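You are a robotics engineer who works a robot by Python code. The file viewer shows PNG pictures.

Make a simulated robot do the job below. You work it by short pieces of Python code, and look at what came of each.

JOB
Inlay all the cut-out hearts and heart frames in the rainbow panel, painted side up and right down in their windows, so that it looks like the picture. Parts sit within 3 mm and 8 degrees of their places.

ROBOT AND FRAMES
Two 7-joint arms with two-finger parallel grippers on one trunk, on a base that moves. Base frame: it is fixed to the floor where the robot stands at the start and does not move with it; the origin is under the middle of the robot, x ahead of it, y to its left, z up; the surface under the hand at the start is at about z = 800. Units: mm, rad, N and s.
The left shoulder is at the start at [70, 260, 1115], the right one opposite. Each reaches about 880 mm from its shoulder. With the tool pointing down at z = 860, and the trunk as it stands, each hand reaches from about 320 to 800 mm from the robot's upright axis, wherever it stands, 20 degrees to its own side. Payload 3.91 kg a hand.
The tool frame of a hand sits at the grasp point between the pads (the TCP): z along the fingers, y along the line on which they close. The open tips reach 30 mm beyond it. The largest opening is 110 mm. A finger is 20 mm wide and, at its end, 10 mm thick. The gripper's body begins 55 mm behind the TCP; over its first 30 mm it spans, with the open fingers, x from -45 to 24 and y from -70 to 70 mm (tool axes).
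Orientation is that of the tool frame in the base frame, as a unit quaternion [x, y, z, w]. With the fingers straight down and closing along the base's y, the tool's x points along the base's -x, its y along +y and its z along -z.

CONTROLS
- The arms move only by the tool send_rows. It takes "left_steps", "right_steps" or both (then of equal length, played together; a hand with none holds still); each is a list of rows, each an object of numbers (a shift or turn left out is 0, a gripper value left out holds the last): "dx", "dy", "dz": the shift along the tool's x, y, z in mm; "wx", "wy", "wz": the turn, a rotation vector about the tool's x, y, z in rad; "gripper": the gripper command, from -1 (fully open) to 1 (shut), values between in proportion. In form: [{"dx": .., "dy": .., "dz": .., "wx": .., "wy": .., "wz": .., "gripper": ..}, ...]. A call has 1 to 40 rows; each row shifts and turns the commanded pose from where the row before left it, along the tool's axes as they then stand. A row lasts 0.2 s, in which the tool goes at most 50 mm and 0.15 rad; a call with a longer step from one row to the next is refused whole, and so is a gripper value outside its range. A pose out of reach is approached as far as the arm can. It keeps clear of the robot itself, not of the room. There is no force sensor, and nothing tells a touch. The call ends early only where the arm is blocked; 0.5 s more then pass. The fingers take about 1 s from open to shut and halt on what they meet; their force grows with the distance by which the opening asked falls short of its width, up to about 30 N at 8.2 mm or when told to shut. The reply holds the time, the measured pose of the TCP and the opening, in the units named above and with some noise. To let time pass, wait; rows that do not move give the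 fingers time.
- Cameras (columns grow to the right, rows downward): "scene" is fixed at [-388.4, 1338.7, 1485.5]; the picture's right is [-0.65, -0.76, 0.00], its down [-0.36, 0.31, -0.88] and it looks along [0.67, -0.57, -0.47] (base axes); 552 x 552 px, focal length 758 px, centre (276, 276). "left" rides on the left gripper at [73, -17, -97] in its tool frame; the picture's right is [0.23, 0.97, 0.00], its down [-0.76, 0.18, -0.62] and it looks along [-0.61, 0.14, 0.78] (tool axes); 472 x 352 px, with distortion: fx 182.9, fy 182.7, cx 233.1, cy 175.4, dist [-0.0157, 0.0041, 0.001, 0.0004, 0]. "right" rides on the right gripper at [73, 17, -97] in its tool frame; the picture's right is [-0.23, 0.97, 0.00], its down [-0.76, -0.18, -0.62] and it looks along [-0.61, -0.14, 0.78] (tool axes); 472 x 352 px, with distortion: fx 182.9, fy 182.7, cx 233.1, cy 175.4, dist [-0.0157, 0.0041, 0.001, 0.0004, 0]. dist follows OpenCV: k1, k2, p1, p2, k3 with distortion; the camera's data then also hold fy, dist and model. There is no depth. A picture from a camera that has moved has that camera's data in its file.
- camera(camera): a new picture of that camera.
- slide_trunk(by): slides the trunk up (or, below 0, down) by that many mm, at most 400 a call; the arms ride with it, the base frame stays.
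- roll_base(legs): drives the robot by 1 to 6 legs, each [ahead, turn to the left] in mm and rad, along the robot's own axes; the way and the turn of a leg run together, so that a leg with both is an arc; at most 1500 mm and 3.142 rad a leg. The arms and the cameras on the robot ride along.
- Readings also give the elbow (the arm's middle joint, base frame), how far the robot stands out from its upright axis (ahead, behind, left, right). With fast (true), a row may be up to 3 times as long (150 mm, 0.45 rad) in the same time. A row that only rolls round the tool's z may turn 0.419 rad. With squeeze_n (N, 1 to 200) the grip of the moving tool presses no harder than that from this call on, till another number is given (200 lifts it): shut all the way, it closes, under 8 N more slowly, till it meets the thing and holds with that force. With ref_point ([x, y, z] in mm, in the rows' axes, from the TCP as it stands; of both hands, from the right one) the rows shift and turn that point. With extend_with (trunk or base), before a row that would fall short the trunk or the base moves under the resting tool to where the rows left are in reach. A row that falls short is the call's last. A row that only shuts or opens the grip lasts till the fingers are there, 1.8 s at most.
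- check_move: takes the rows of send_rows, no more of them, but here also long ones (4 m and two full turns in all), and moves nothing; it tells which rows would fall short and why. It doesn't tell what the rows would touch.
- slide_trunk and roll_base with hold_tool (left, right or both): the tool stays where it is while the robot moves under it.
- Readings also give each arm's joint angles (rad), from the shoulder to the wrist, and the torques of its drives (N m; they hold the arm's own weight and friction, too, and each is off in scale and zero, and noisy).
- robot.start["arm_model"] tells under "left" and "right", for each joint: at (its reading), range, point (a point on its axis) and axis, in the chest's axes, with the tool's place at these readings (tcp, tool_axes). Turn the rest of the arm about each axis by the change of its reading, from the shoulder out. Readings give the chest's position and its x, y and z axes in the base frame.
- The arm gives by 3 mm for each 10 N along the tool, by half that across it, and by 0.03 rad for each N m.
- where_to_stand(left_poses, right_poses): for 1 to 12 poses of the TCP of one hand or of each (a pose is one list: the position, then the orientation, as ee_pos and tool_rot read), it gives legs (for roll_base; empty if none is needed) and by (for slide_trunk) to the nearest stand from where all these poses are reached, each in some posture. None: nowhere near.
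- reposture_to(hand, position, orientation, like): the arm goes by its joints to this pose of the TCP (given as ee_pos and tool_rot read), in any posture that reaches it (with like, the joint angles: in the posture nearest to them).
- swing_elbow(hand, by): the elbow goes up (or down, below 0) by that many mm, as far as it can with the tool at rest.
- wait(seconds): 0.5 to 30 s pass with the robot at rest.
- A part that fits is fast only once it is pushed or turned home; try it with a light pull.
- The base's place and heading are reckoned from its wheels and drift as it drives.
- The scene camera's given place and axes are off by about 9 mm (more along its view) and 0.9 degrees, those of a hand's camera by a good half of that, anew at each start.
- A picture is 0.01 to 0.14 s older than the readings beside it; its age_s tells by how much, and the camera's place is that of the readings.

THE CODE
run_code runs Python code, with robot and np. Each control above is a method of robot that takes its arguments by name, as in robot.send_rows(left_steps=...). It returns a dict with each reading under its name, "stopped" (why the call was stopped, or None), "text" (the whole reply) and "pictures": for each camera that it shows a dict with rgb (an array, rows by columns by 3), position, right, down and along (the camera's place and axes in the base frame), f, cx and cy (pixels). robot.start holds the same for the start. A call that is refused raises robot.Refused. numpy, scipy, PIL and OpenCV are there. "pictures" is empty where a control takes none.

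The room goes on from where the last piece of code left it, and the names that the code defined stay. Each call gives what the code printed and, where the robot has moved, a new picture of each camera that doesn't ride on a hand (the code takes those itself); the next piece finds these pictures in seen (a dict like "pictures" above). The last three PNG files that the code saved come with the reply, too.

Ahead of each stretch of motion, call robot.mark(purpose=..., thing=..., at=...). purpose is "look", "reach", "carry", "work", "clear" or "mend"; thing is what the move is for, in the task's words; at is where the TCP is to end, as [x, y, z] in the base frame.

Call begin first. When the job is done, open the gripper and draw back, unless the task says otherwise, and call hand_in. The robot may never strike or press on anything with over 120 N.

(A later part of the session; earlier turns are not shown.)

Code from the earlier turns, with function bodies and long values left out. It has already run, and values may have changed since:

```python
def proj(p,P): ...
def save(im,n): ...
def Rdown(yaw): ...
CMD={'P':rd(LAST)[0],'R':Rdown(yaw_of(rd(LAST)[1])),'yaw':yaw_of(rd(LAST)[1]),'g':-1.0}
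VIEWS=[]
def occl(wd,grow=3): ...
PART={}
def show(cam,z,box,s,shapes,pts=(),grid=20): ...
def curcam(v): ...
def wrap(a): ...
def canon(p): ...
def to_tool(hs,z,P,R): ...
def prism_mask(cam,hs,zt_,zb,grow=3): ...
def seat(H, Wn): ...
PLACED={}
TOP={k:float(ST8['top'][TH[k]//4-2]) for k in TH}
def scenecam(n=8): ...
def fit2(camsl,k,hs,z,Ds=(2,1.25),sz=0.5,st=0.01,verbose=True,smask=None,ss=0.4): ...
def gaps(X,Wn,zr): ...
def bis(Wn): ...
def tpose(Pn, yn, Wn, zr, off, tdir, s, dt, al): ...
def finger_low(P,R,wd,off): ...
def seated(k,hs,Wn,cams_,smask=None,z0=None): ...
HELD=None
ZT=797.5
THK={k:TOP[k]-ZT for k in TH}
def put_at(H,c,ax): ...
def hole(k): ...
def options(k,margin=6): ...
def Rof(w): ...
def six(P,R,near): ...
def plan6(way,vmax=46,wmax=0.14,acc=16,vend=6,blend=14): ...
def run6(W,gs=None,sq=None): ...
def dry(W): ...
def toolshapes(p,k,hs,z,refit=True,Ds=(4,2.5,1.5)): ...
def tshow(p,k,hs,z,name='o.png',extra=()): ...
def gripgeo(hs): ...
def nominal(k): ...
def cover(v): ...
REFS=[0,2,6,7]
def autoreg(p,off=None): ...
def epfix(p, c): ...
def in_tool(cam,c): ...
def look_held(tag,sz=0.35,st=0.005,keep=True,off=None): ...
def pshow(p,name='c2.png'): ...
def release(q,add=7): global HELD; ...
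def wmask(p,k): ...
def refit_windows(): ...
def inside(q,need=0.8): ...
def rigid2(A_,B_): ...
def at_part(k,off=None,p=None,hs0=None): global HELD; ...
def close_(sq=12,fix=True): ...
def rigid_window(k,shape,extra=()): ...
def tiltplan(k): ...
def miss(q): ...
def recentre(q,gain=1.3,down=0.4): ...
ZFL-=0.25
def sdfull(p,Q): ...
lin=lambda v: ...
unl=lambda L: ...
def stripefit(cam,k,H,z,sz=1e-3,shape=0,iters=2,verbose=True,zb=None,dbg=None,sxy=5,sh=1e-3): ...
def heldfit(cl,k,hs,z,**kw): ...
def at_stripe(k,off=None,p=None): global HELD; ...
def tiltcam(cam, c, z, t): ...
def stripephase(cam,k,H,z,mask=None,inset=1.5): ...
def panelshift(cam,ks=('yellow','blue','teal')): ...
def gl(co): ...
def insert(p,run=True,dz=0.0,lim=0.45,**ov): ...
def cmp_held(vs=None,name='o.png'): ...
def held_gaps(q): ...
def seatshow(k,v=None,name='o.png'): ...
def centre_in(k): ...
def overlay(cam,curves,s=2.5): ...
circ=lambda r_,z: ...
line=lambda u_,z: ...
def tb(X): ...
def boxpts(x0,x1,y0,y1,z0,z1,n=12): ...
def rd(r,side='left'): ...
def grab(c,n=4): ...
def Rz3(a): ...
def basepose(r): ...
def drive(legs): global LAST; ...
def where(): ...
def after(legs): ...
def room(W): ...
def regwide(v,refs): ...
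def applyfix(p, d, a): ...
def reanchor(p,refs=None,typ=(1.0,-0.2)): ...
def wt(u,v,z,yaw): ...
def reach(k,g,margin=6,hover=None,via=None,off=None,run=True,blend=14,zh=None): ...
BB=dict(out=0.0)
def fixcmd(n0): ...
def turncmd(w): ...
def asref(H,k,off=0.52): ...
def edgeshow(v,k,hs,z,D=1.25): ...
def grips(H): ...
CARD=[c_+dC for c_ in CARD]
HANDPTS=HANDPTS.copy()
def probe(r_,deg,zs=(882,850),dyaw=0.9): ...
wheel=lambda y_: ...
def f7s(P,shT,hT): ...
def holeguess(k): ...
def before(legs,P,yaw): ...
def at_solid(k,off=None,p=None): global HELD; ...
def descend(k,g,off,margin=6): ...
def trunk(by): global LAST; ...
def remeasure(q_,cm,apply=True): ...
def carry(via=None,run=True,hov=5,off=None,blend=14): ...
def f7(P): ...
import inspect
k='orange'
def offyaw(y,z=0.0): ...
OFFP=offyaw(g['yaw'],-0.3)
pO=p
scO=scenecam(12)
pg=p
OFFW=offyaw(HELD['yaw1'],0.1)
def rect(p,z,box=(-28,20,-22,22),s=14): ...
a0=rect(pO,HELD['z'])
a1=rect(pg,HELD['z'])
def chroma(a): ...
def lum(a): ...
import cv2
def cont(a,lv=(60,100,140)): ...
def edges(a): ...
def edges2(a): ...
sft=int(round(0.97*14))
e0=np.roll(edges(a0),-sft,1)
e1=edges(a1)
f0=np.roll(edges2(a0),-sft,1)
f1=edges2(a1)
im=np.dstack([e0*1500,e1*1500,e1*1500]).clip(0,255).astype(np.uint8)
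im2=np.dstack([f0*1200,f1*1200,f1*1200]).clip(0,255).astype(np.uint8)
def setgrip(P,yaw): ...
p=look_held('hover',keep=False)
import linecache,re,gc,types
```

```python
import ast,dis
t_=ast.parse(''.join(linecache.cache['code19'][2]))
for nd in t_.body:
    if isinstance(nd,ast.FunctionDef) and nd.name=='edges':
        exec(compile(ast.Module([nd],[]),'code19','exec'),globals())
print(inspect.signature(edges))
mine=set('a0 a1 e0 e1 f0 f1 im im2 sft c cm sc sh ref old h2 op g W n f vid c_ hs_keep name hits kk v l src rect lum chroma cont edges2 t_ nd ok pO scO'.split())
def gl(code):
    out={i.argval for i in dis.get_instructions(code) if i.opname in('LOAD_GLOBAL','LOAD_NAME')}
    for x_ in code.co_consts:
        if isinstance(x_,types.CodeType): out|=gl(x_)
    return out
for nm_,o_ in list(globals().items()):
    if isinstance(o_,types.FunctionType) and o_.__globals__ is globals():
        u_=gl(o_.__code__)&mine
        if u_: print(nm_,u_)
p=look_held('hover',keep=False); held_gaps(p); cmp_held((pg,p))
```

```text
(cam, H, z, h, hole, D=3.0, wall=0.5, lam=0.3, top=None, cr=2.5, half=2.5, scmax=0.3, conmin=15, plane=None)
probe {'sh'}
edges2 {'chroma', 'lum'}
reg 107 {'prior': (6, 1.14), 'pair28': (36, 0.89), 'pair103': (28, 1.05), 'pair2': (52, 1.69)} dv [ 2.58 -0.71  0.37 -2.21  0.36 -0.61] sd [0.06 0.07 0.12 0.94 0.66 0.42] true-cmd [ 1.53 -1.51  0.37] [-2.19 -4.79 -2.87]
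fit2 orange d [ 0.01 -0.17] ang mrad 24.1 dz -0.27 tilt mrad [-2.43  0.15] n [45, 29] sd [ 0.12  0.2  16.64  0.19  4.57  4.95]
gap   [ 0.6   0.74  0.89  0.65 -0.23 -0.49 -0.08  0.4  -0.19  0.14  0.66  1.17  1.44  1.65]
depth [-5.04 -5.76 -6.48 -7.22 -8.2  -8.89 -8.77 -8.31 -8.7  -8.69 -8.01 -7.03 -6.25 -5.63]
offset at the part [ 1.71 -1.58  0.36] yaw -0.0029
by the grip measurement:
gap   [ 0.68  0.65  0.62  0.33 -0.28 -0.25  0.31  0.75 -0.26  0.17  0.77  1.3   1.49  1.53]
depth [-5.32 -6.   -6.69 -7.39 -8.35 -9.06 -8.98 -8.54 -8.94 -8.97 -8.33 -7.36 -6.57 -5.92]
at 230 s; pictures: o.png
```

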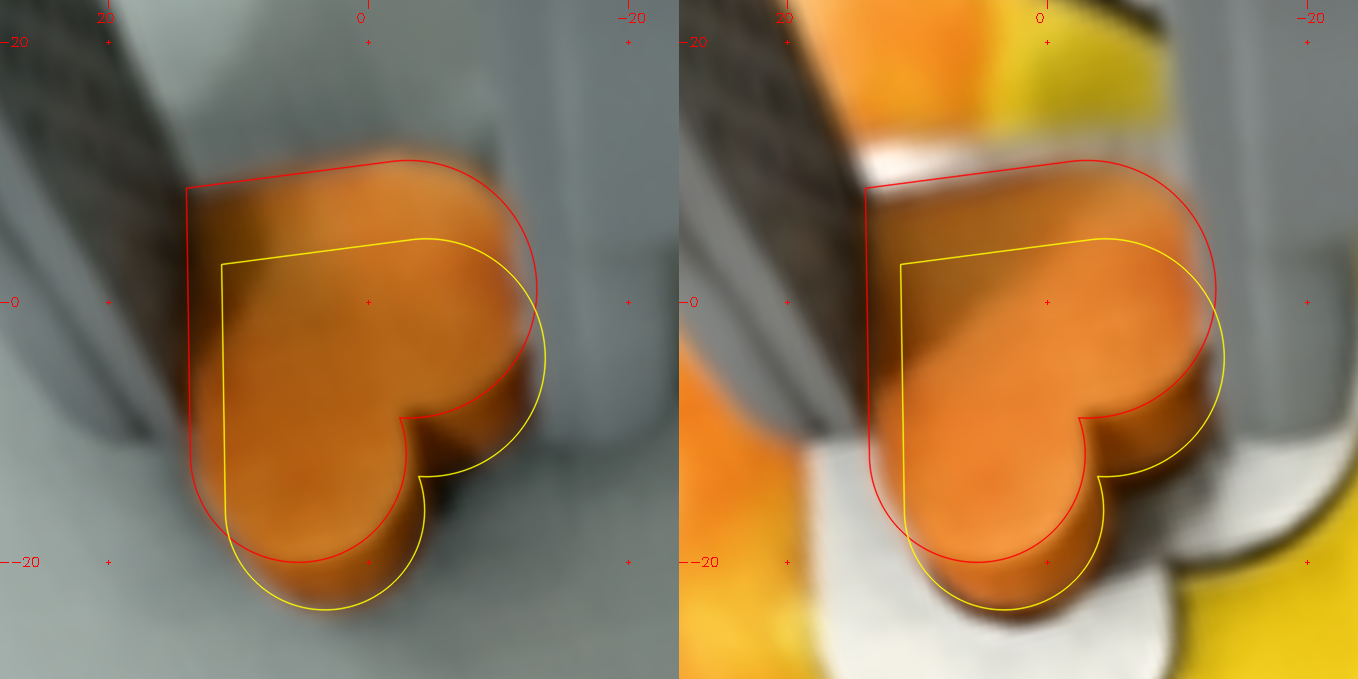

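```python
setgrip((1.0,0.4),0.025)
cm=curcam(p['id']); m_=occl(p['open'])|prism_mask(canon(p),HELD['hs'],HELD['z']+0.5,HELD['z']-THK[k]-0.5,3); cm['mask']=m_
d_=PLACED['Worange']; h2,x,obs=fit2([cm],'Worange',d_['hs'],d_['z'],Ds=(2,1.25),sz=0.1,st=0.001)
c_=d_['hs'][0].cen(); save(show(cm,d_['z'],(c_[0]-45,c_[0]+45,c_[1]-45,c_[1]+45),10,[(H,d_['z'],(255,0,0)) for H in d_['hs']]),'o.png')
held_gaps(p); insert(p,run=False)
```

```text
grip centre off [1.  0.4] yaw off 0.025 width 26.8
fit2 Worange d [-0.01  0.21] ang mrad 6.9 dz -0.01 tilt mrad [-0.02  0.02] n [74] sd [0.08 0.09 5.63 0.1  1.   1.  ]
by the grip measurement:
gap   [ 0.65  0.7   0.74  0.47 -0.27 -0.36  0.14  0.6  -0.25  0.15  0.72  1.26  1.48  1.59]
depth [-5.33 -6.02 -6.71 -7.42 -8.38 -9.09 -8.99 -8.56 -8.95 -8.97 -8.32 -7.35 -6.57 -5.93]
fingers over rim [6.11 3.81 2.48 2.48 2.48 2.98 3.45 0.8 ]
at 230 s; pictures: o.png
```

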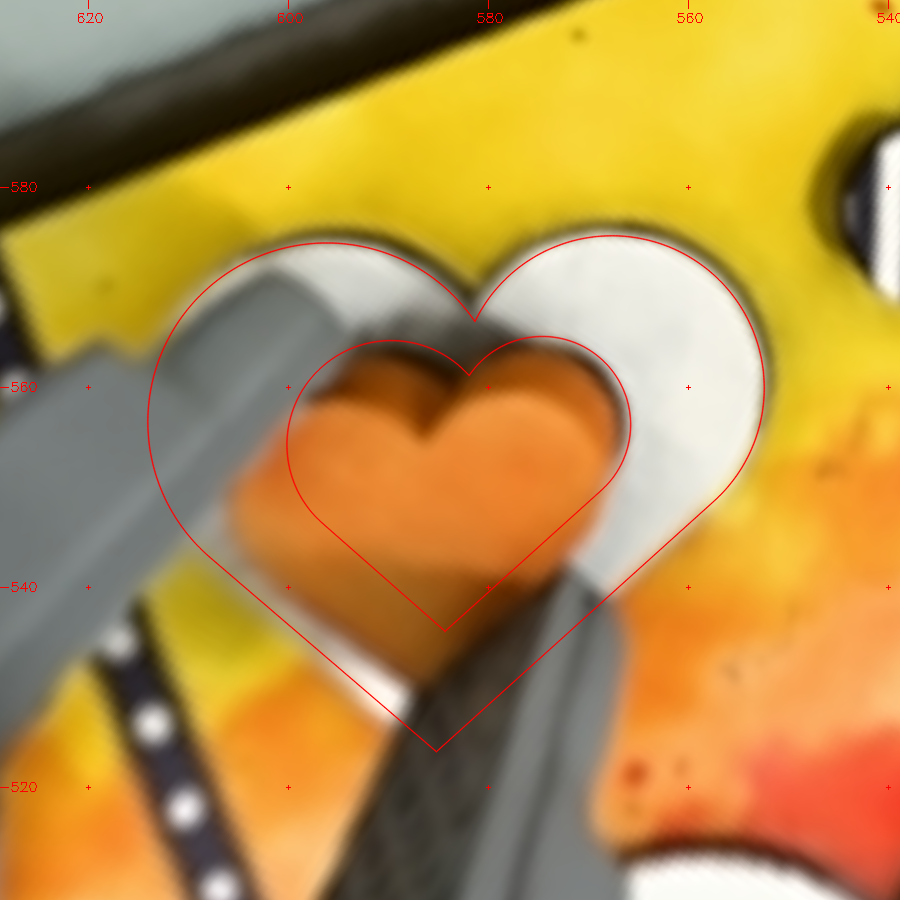

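```python
ids=[i for i,v in (VIEWS.items() if isinstance(VIEWS,dict) else enumerate(VIEWS)) if isinstance(v,dict) and 'Worange' in str(v.get('tag',''))]
print([(i,VIEWS[i]['tag']) for i in ids])
bx=(c_[0]-28,c_[0]+28,c_[1]-28,c_[1]+28); shp=[(H,d_['z'],(255,0,0)) for H in d_['hs']]
ims=[show(cm,d_['z'],bx,12,shp),show(curcam(ids[-1]),d_['z'],bx,12,shp)]
ims2=[show(curcam(103),d_['z'],bx,12,shp),show(scO,d_['z'],bx,12,shp)]
save(np.vstack([np.hstack(ims),np.hstack(ims2)]),'o.png')
```

```text
[(29, 'Worange down'), (30, 'Worange gripped'), (31, 'Worange hover'), (32, 'Worange in'), (33, 'Worange in'), (34, 'Worange released')]
at 230 s; pictures: o.png
```

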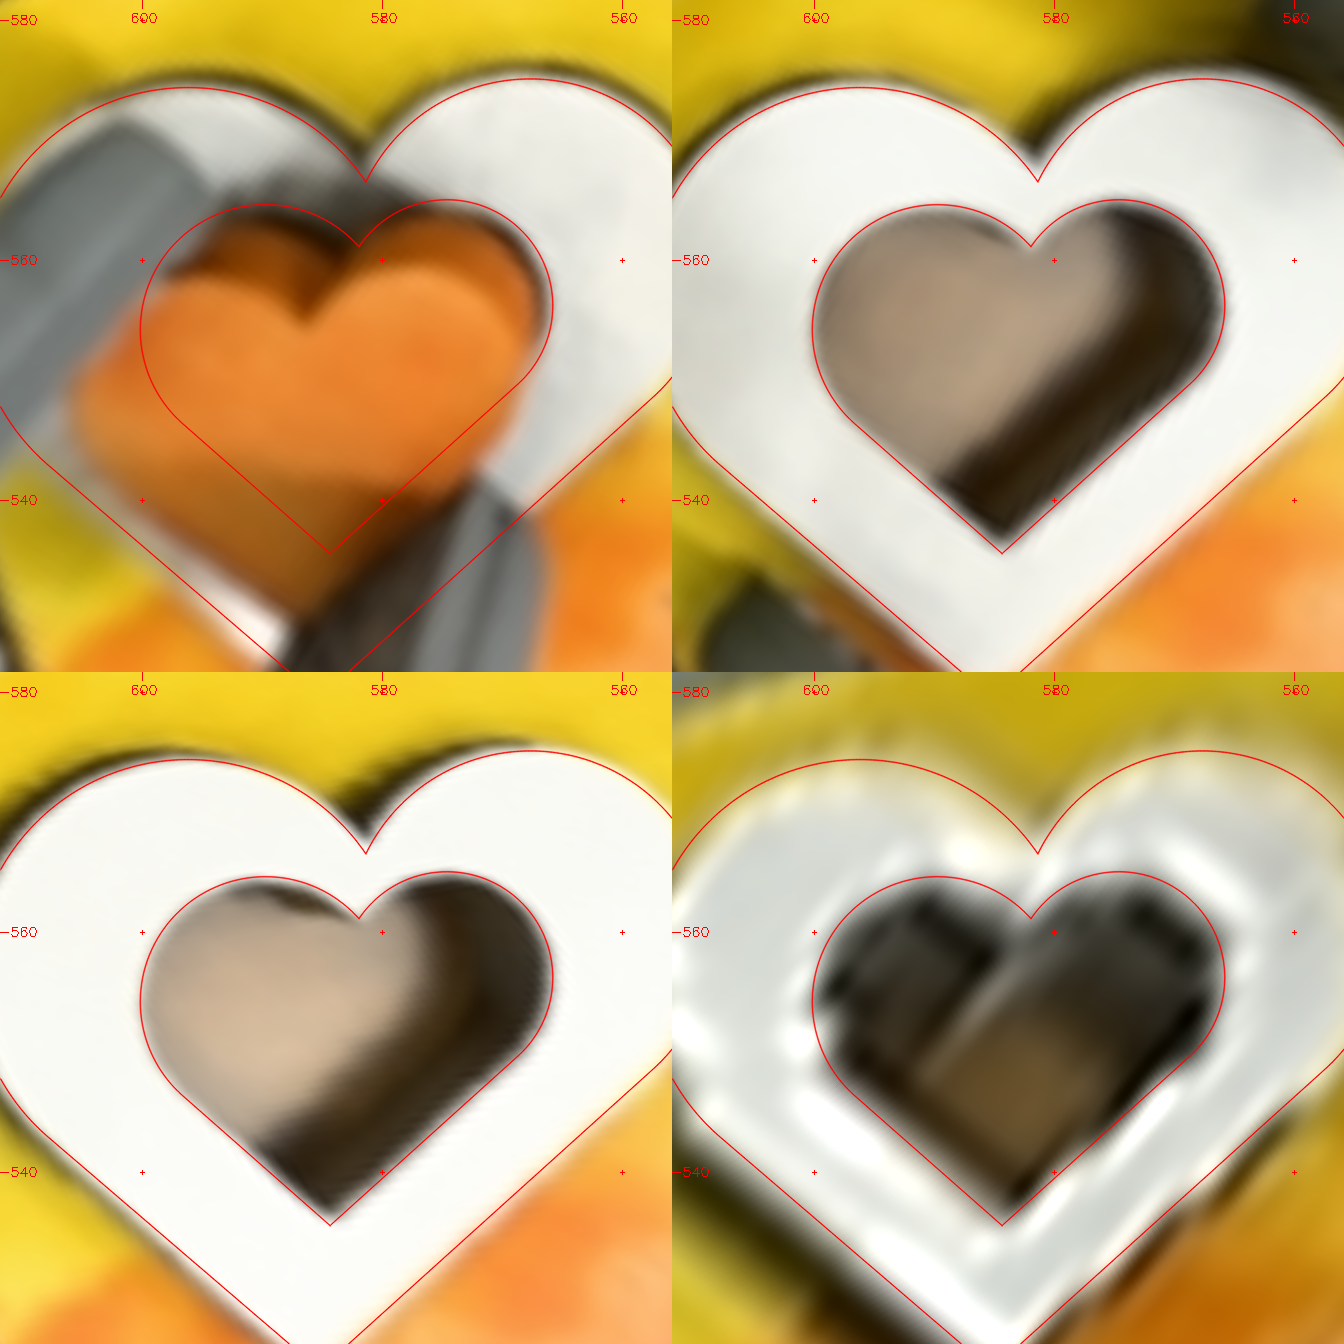

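```python
insert(p,dz=-0.3); q=look_held('in',sz=1,st=0.02,keep=False,off=p['off']); held_gaps(q); cmp_held((p,q))
```

```text
fingers over rim [6.11 3.81 2.48 2.48 2.48 2.98 3.45 1.1 ]
t=231.9 stopped None P [549.6  590.06 854.8 ] err [-0.98  1.61  0.36] rot err mrad [-0.99  2.65 -1.68] open 26.3 q [ 0.91  1.65 -1.41  1.68 -1.06 -0.   -1.2 ] elbow [446.5, 776.5, 1233.3]
reg 108 {'prior': (6, 1.47), 'pair103': (28, 0.69), 'pair28': (34, 1.01), 'pair2': (58, 1.67)} dv [ 3.47 -1.67 -0.23 -1.7   0.6  -1.29] sd [0.06 0.06 0.11 0.73 0.56 0.43] true-cmd [ 2.46 -1.14  0.02] [-4.08  3.03 -2.93]
fit2 orange d [0.53 0.14] ang mrad 1.5 dz -1.02 tilt mrad [2.97 0.81] n [48, 23] sd [ 0.15  0.19 17.19  0.28 10.63 17.71]
gap   [ 0.08  0.84  0.85  0.95  1.11  0.8   0.27  1.12  0.84  0.4   0.04 -0.08  0.05  0.07]
depth [5.24 5.25 5.27 5.28 5.32 5.36 5.37 5.36 5.39 5.41 5.39 5.36 5.31 5.27]
offset at the part [ 2.34 -1.26  0.06] yaw -0.0029
by the grip measurement:
gap   [0.6  0.99 0.99 0.97 0.68 0.28 0.06 0.57 0.29 0.08 0.09 0.32 0.6  0.6 ]
depth [4.26 4.25 4.25 4.24 4.26 4.29 4.32 4.32 4.35 4.38 4.39 4.37 4.33 4.3 ]
at 232 s; pictures: scene, o.png
```

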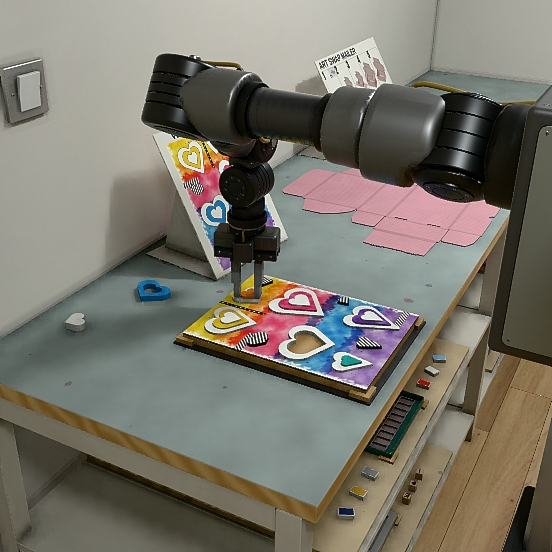

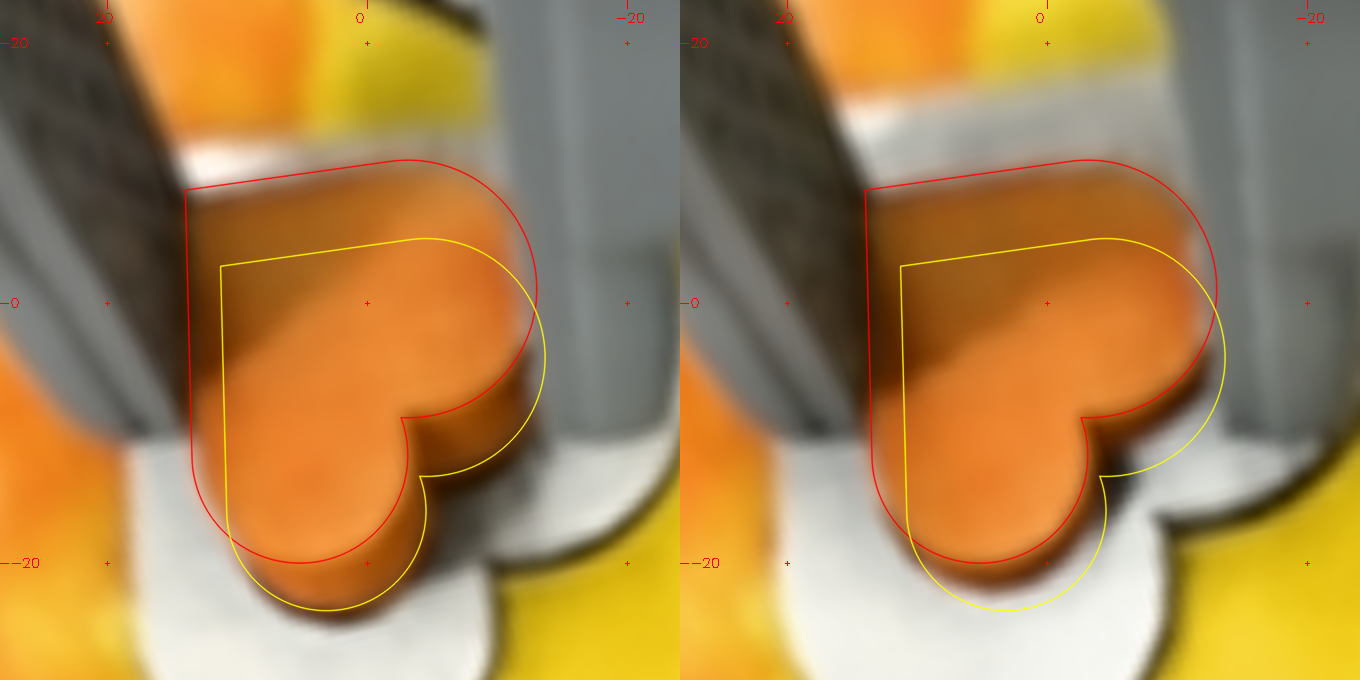

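```python
ok=release(q); print(ok); seatshow(k)
```

```text
t=232.7 stopped None P [549.6  590.06 854.6 ] err [-0.98  1.61  0.16] rot err mrad [-1.82  0.83 -1.68] open 32.7 q [ 0.91  1.65 -1.41  1.68 -1.06 -0.   -1.2 ] elbow [446.4, 772.3, 1232.9]
reg 109 {'prior': (6, 1.39), 'pair28': (32, 0.95), 'pair103': (28, 0.69), 'pair2': (58, 1.94)} dv [ 3.25 -1.47 -0.71 -1.32  0.66 -1.22] sd [0.06 0.06 0.11 0.76 0.59 0.45] true-cmd [ 2.22 -0.93 -0.62] [-4.1   1.95 -2.93]
fit2 orange d [ 1.13 -0.13] ang mrad -107.1 dz 0.59 tilt mrad [-28.56 112.08] n [30, 27] sd [ 0.16  0.15 27.34  0.25 34.47 26.58]
orange top against its seated height: mean 0.59 min -1.45 max 2.37 least gap -1.31
False
at 233 s; pictures: scene, c2.png, o.png
```

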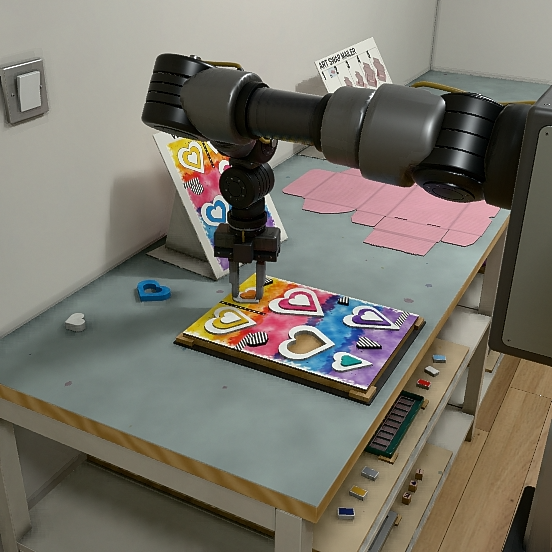

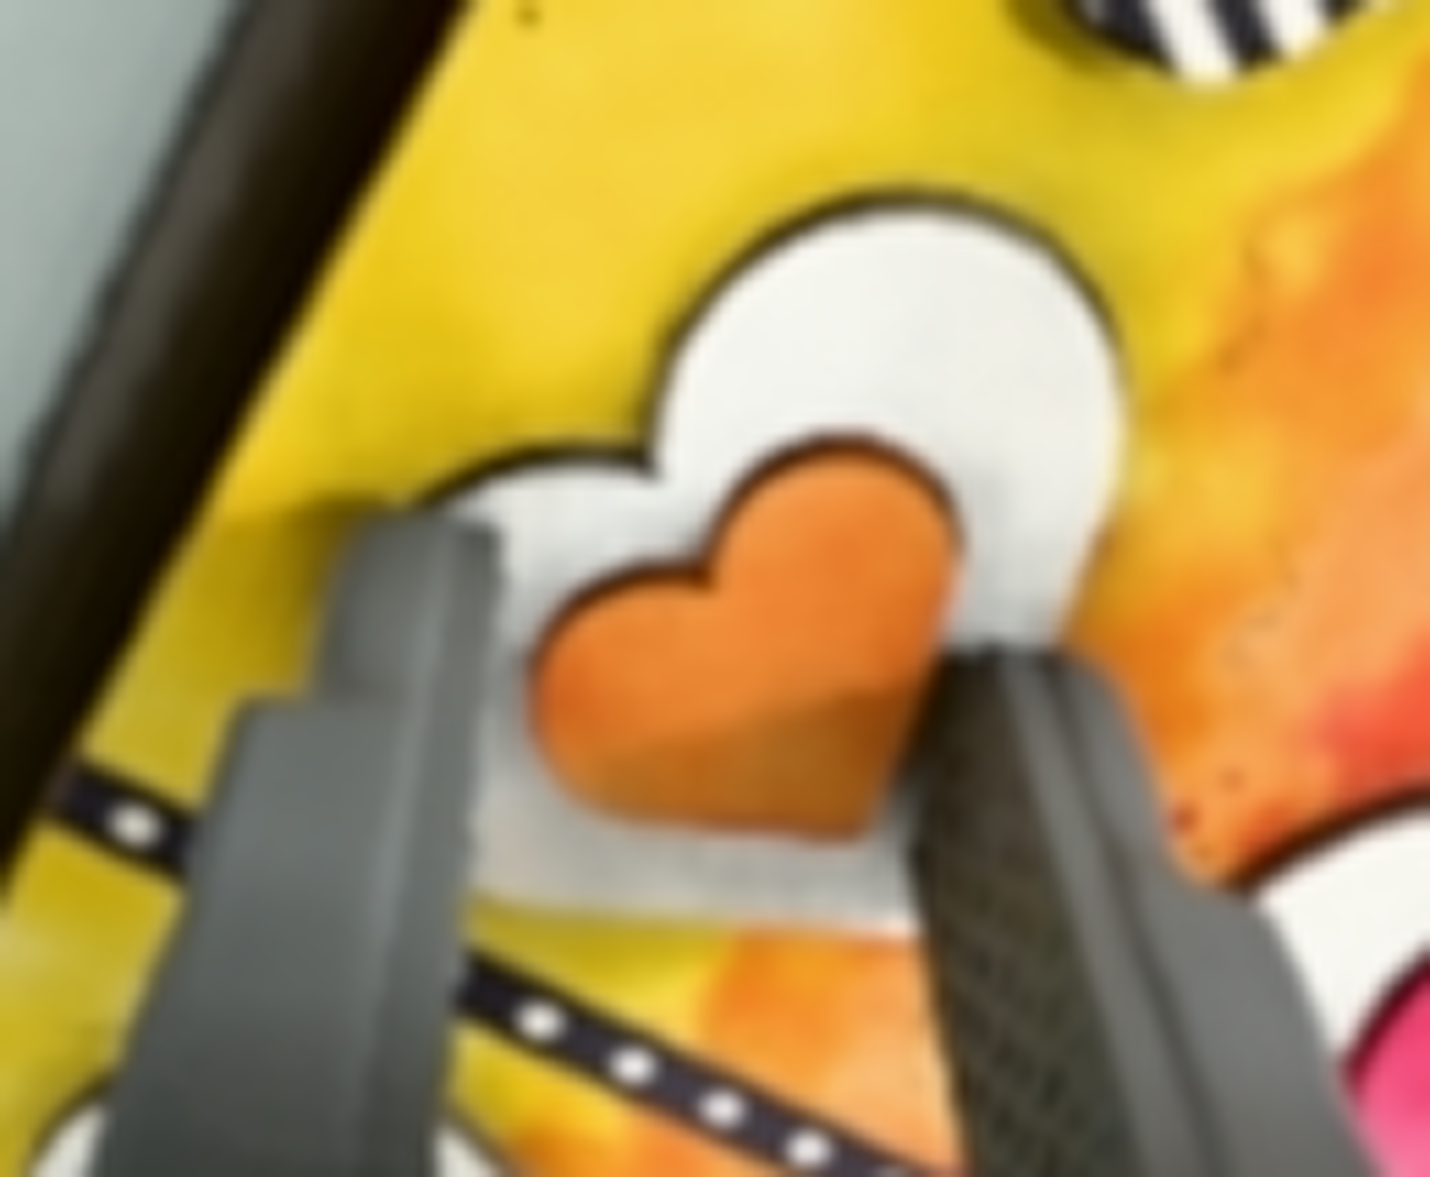

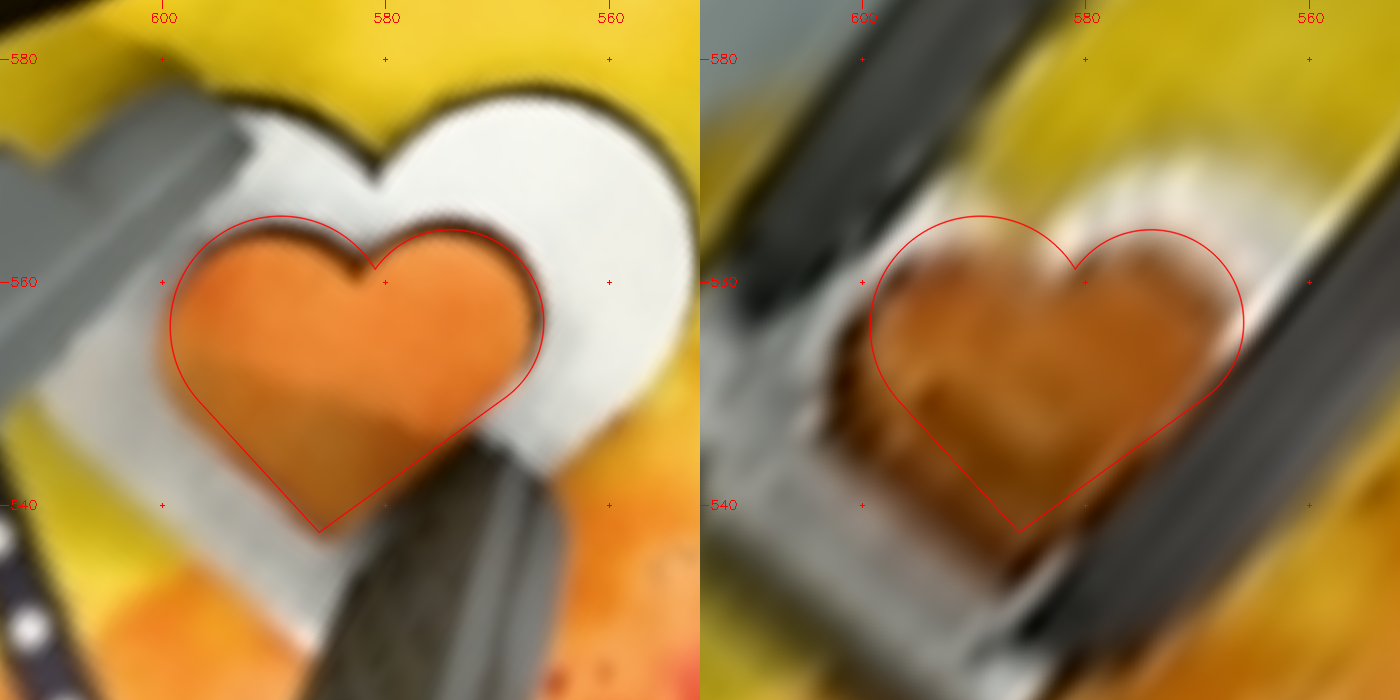

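```python
vid=REFS[-1]; cm=curcam(vid); cm['mask']=occl(VIEWS[vid]['open']); z0=ZFL+THK[k]
ref=hole(k)[0].offset(-0.52); c_=ref.cen()
BB['out']=-0.3
h2,x,obs=fit2([cm],k,[ref],z0,Ds=(2,1.25),sz=0.01,st=0.001); print(seat(h2[0],hole(k)[0]))
h3,x,obs=fit2([cm],k,[ref],z0,Ds=(2,1.25),sz=3,st=0.001); BB['out']=0
bx=(c_[0]-24,c_[0]+24,c_[1]-24,c_[1]+24); shp=[(ref,z0,(255,0,0)),(hole(k)[0],hole(k)[1],(0,0,255))]
save(np.hstack([show(cm,z0,bx,14,shp),show(VIEWS[vid]['scene'],z0,bx,14,shp)]),'o.png')
```

```text
fit2 orange d [-0.53  0.75] ang mrad -9.7 dz 0.00 tilt mrad [-0.02  0.07] n [61] sd [ 0.09  0.11 11.41  0.01  1.    1.  ]
(array([ 0.53, -0.75]), np.float64(0.009688380607058148), np.float64(0.5200000000000216), np.float64(7.878059581730994e-14))
fit2 orange d [ 5.31 -1.86] ang mrad -25.2 dz 9.26 tilt mrad [-0.08  0.01] n [55] sd [ 0.27  0.14 12.73  0.51  1.    1.  ]
at 233 s; pictures: o.png
```

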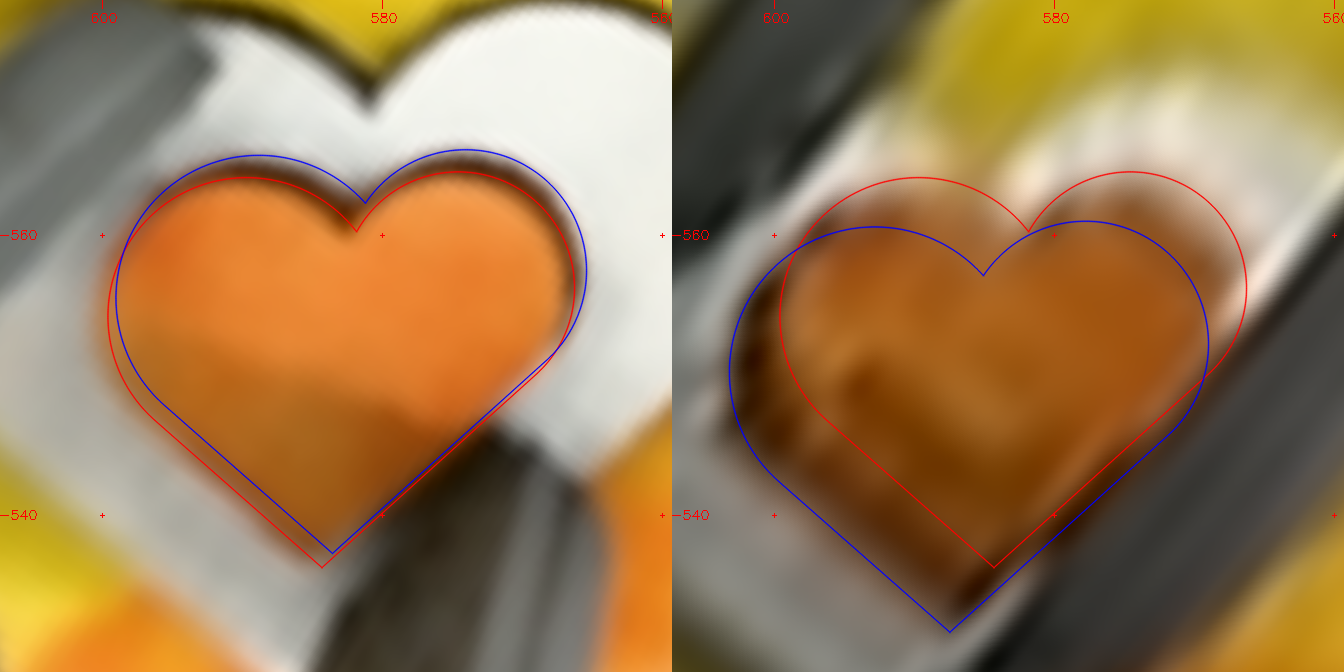

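```python
PLACED['orange']=dict(hs=h2,z=z0)
k='blue'; print(seat(PART[k][0],hole(k)[0])[1:], THK[k],TOP[k],len(PART[k]), seat(PART['H2'][0],PART[k][1])[1:])
c_=PART[k][0].cen(); bx=(c_[0]-48,c_[0]+48,c_[1]-48,c_[1]+48)
ref=asref(PART[k][0],k); shp=[(ref,TOP[k],(255,0,0)),(PART[k][1],TOP[k],(255,0,0)),(ref,ZT,(255,255,0))]
ims=[show(curcam(85),TOP[k],bx,7,shp),show(scO,TOP[k],bx,7,shp)]; ims2=[show(curcam(103),TOP[k],bx,7,shp),show(curcam(109),TOP[k],bx,7,shp)]
save(np.vstack([np.hstack(ims),np.hstack(ims2)]),'o.png'); op=options(k)
```

```text
(np.float64(1.98010506905255), np.float64(1.1909833086875796), np.float64(0.32978614499612247)) 10.306863056442467 807.8068630564425 2 (np.float64(0.5475755477836406), np.float64(1.219292182378808), np.float64(0.27432985240681756))
blue 0 cam on lobe side yaw -5.33 -> -3.35 q7 -2.2 -> -0.3 w 62.9 foot 11/34 off -7.8 table 99.0  panel 29.2 S_round
blue 1 cam on tip side yaw -2.19 -> -0.21 q7 0.9 -> 2.8 w 62.9 foot 11/34 off -7.8 table 99.0  panel 29.3 S_round
blue 2 cam on tip side yaw -6.70 -> -4.72 q7 -3.6 -> -1.6 w 56.0 foot 11/40 off -12.0 table 99.0  panel 16.1 Wteal
blue 3 cam on lobe side yaw -3.55 -> -1.57 q7 -0.4 -> 1.5 w 56.0 foot 11/40 off -12.0 table 99.0  panel 16.1 Wteal
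at 233 s; pictures: o.png
```

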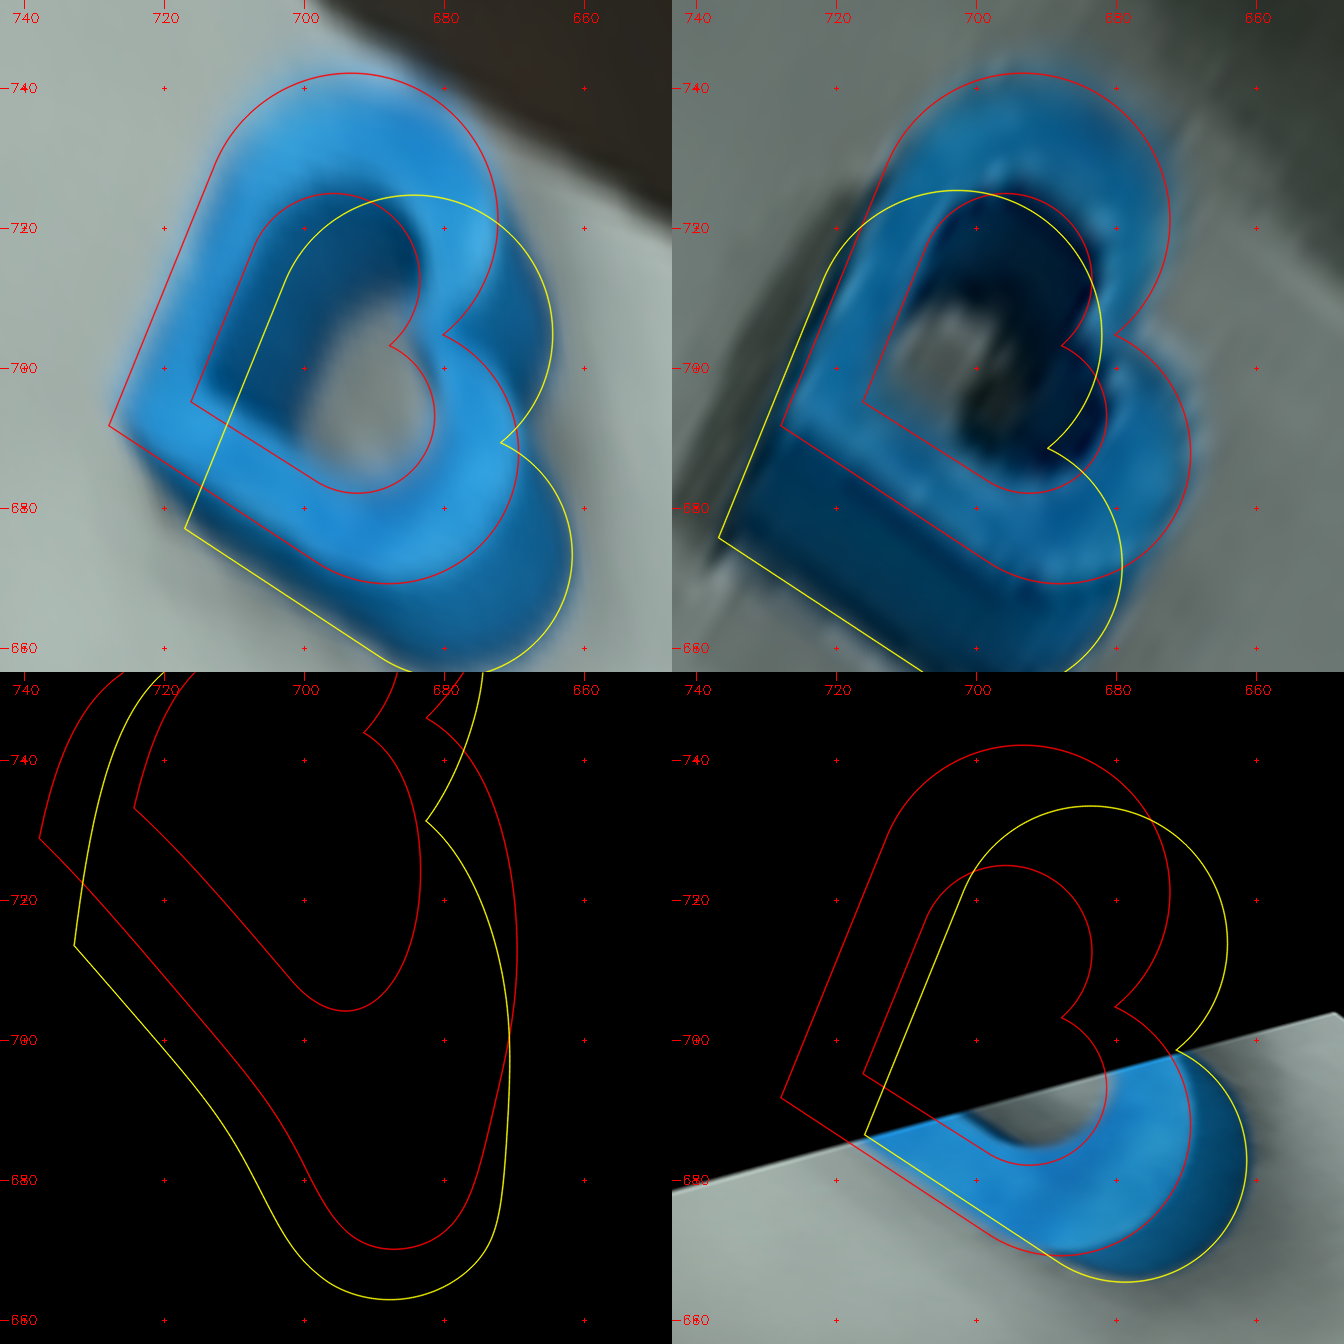

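```python
PART[k]=[ref.moved(np.array([0.5,-0.3]),0),PART[k][1].moved(np.array([1.8,-0.5]),0)]
op=options(k)
import io,contextlib,copy
def whole(k,g,tp={},via1=None,via2=None):
    global HELD,OFFP,OFFW
    keep=(dict(CMD),OFFP,OFFW); OFFP=offyaw(g['yaw'],-0.3); OFFW=offyaw(g['yaw']+g['a'],0.1)
    try:
        with contextlib.redirect_stdout(io.StringIO()):
            W1=reach(k,g,run=False,via=via1); CMD.update(P=W1[-1,:3].copy(),R=Rof(W1[-1]),yaw=W1[-1,3])
            hs,z=to_tool(PART[k],TOP[k],CMD['P']+OFFP,Rdown(g['yaw'])); HELD=dict(k=k,hs=hs,z=z,w=g['w'],yaw1=g['yaw']+g['a'],tp=tp)
            W2=carry(run=False,via=via2); Pn,yn,_,_=nominal(k); W3=np.r_[Pn-OFFW-[0,0,4],yn,0,0][None]
    finally:
        CMD.update(keep[0]); OFFP,OFFW=keep[1:]; HELD=None
    print('reach',len(W1),end=' '); room(W1); print('carry',len(W2),end=' '); room(W2)
    Wall=np.r_[W1[:-3],W1[-1:],W2[1:-2],W2[-1:],W3]; print(len(Wall),dry(Wall)); print(np.round(W2[-1],2)); return W1,W2
for i in (0,3): print('option',i); W1,W2=whole(k,op[i])
```

```text
blue 0 cam on lobe side yaw -5.29 -> -3.31 q7 -2.2 -> -0.3 w 64.5 foot 13/35 off -7.2 table 99.0  panel 29.9 S_round
blue 1 cam on tip side yaw -2.15 -> -0.17 q7 1.0 -> 2.8 w 64.5 foot 13/35 off -7.2 table 99.0  panel 30.0 S_round
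blue 2 cam on tip side yaw -6.67 -> -4.69 q7 -3.6 -> -1.6 w 57.1 foot 11/40 off -13.0 table 99.0  panel 15.9 Wteal
blue 3 cam on lobe side yaw -3.53 -> -1.55 q7 -0.4 -> 1.5 w 57.1 foot 11/40 off -13.0 table 99.0  panel 15.9 Wteal
option 0
reach 15 room: card 38 wall 61
carry 20 room: card 41 wall 61
32 left hand would fall short: row 13 (row 13: joint 1 at its end (1 is at the shoulder); short by 11.0 mm and 0.0 rad; another posture of the arm reaches the last pose; with extend_with the robot looks for a place from which the rows are in reach)
[360.57 612.86 866.56  -3.31   0.07  -0.08]
option 3
reach 9 room: card 34 wall 44
carry 20 room: card 47 wall 44
26 every row is in reach
[372.46 593.89 866.16  -1.54   0.07  -0.08]
at 233 s; pictures: scene
```

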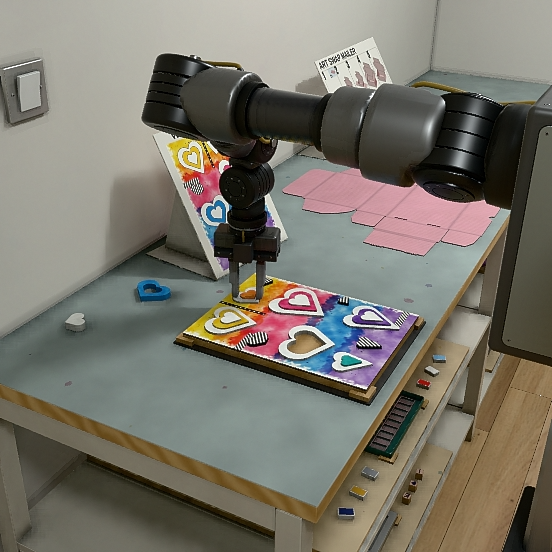

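```python
g=op[3]; OFFP=offyaw(g['yaw'],-0.3); W=reach(k,g,run=False); print(np.round(W[:,:4],2))
print('card',[np.round(np.r_[tb(c),c[2]]) for c in CARD])
X=HANDPTS@Rof(W[-1]).T+W[-1,:3]; T_=tb(X); print('hand u',T_[:,0].min(),T_[:,0].max(),'v',T_[:,1].min(),T_[:,1].max(),'z',X[:,2].min(),X[:,2].max(), 'blue',tb(np.r_[g['P'],800]))
im=np.array(scO['rgb']).copy(); im=cv2.resize(im,None,fx=3,fy=3,interpolation=cv2.INTER_CUBIC)
for u in proj(scO,X): cv2.circle(im,tuple(int(a) for a in (u+0.5)*3),2,(255,0,0),-1)
for u in proj(scO,np.array(CARD)): cv2.circle(im,tuple(int(a) for a in (u+0.5)*3),4,(0,255,0),-1)
save(im[300:1100,150:1000],'o.png')
save(cv2.resize(np.array(VIEWS[109]['rgb']),None,fx=2.5,fy=2.5,interpolation=cv2.INTER_CUBIC),'c2.png')
```

```text
9 every row is in reach
room: card 34 wall 44
[[550.58 588.45 863.91  -4.  ]
 [558.12 594.35 884.32  -3.97]
 [590.27 619.5  885.72  -3.86]
 [625.97 647.43 883.66  -3.74]
 [661.67 675.36 881.61  -3.62]
 [687.8  695.81 872.38  -3.53]
 [689.66 697.26 851.03  -3.52]
 [689.66 697.26 839.49  -3.52]
 [689.66 697.26 835.35  -3.52]]
card [array([826., 295., 798.]), array([798.,  52., 798.]), array([ 974.,  278., 1061.]), array([ 947.,   35., 1060.])]
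hand u 833.1585391811775 993.4204903720613 v 333.81854443620136 463.6016059537971 z 802.35 1095.35 blue [898.02 397.83]
at 233 s; pictures: scene, o.png, c2.png
```

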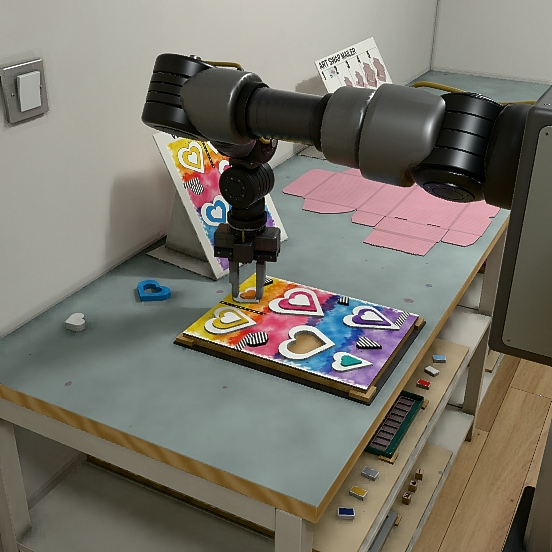

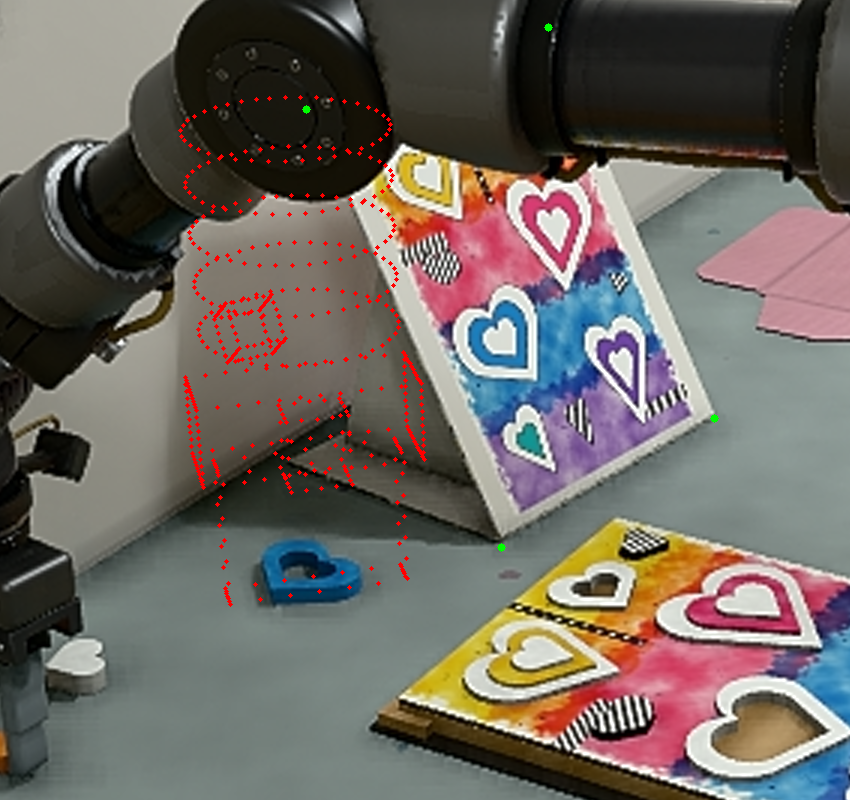

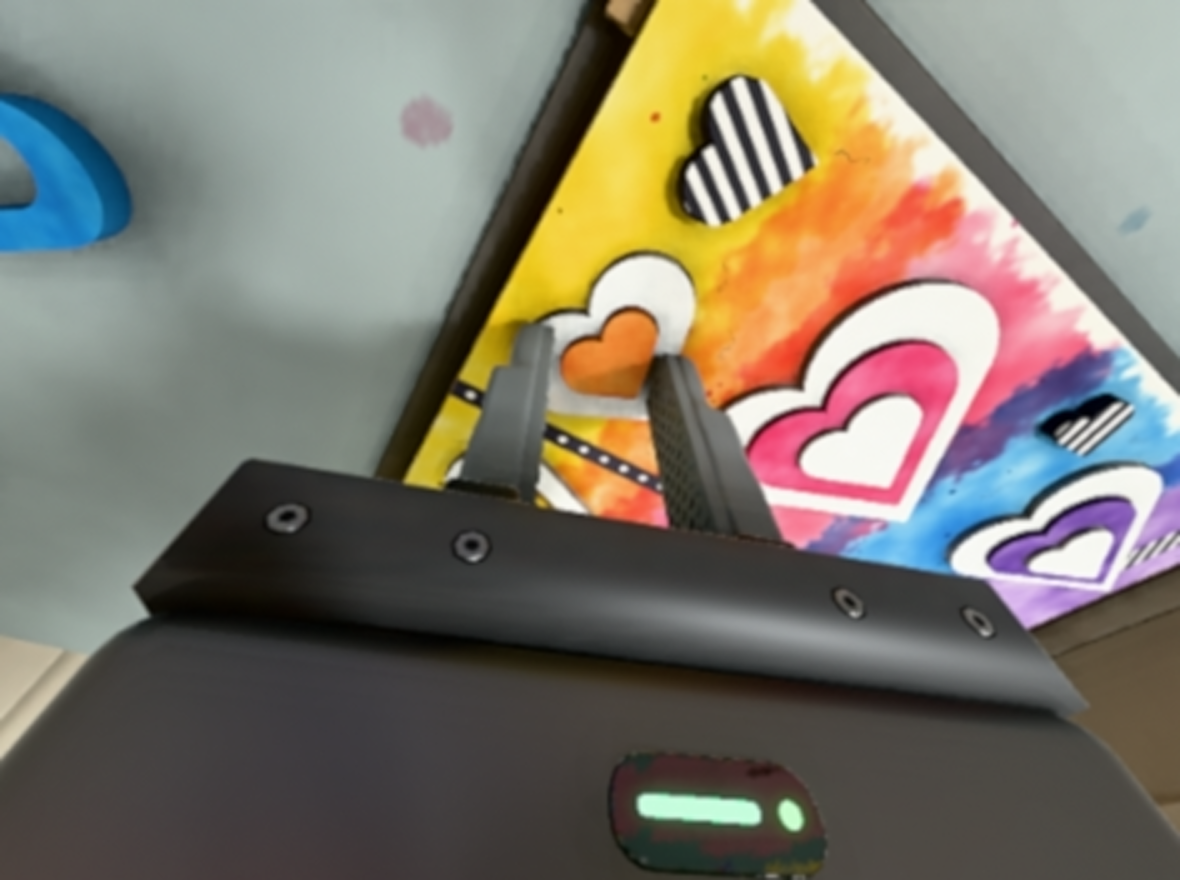

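```python
reach(k,g); p=at_part(k); pB=p; scB=scenecam(10)
```

```text
t=235.1 stopped None P [688.44 697.81 835.4 ] err [-1.22  0.55  0.05] rot err mrad [2.34 1.58 1.99] open 69.2 q [ 0.77  1.48 -1.38  0.77 -1.08  0.37 -1.38] elbow [458.8, 729.9, 1189.5]
fit2 blue d [0.04 0.  ] ang mrad -6.4 dz -0.00 tilt mrad [-0. -0.] n [203, 114] sd [0.04 0.03 2.56 0.   0.01 0.01]
fit2 blue d [0.57 0.06] ang mrad 6.2 dz -0.77 tilt mrad [-0.91  0.41] n [206] sd [0.06 0.05 2.71 0.14 1.9  1.88]
part higher than planned: by readings -0.40, by size -1.01, taken -0.53
part blue d [0.11 0.03] ang mrad -0.1 dz -0.00 tilt mrad [-0. -0.] n 319 rms px 0.30
   0 203 / 216 rms 0.13 cen [-12.5   -3.38] axis 126.8 c1 [ 37.95 -14.41] r1 18.58 c2 [41.06 19.01] r2 20.87 e [0. 0.] area 2943
   1 114 / 124 rms 0.08 cen [-12.1   -4.32] axis 126.9 c1 [22.01 -8.07] r1 11.08 c2 [23.94 11.06] r2 12.42 e [0. 0.] area 1017
grip centre off [ 0.09 -0.1 ] yaw off -0.016 width 57.4
at 235 s; pictures: scene, o.png
```

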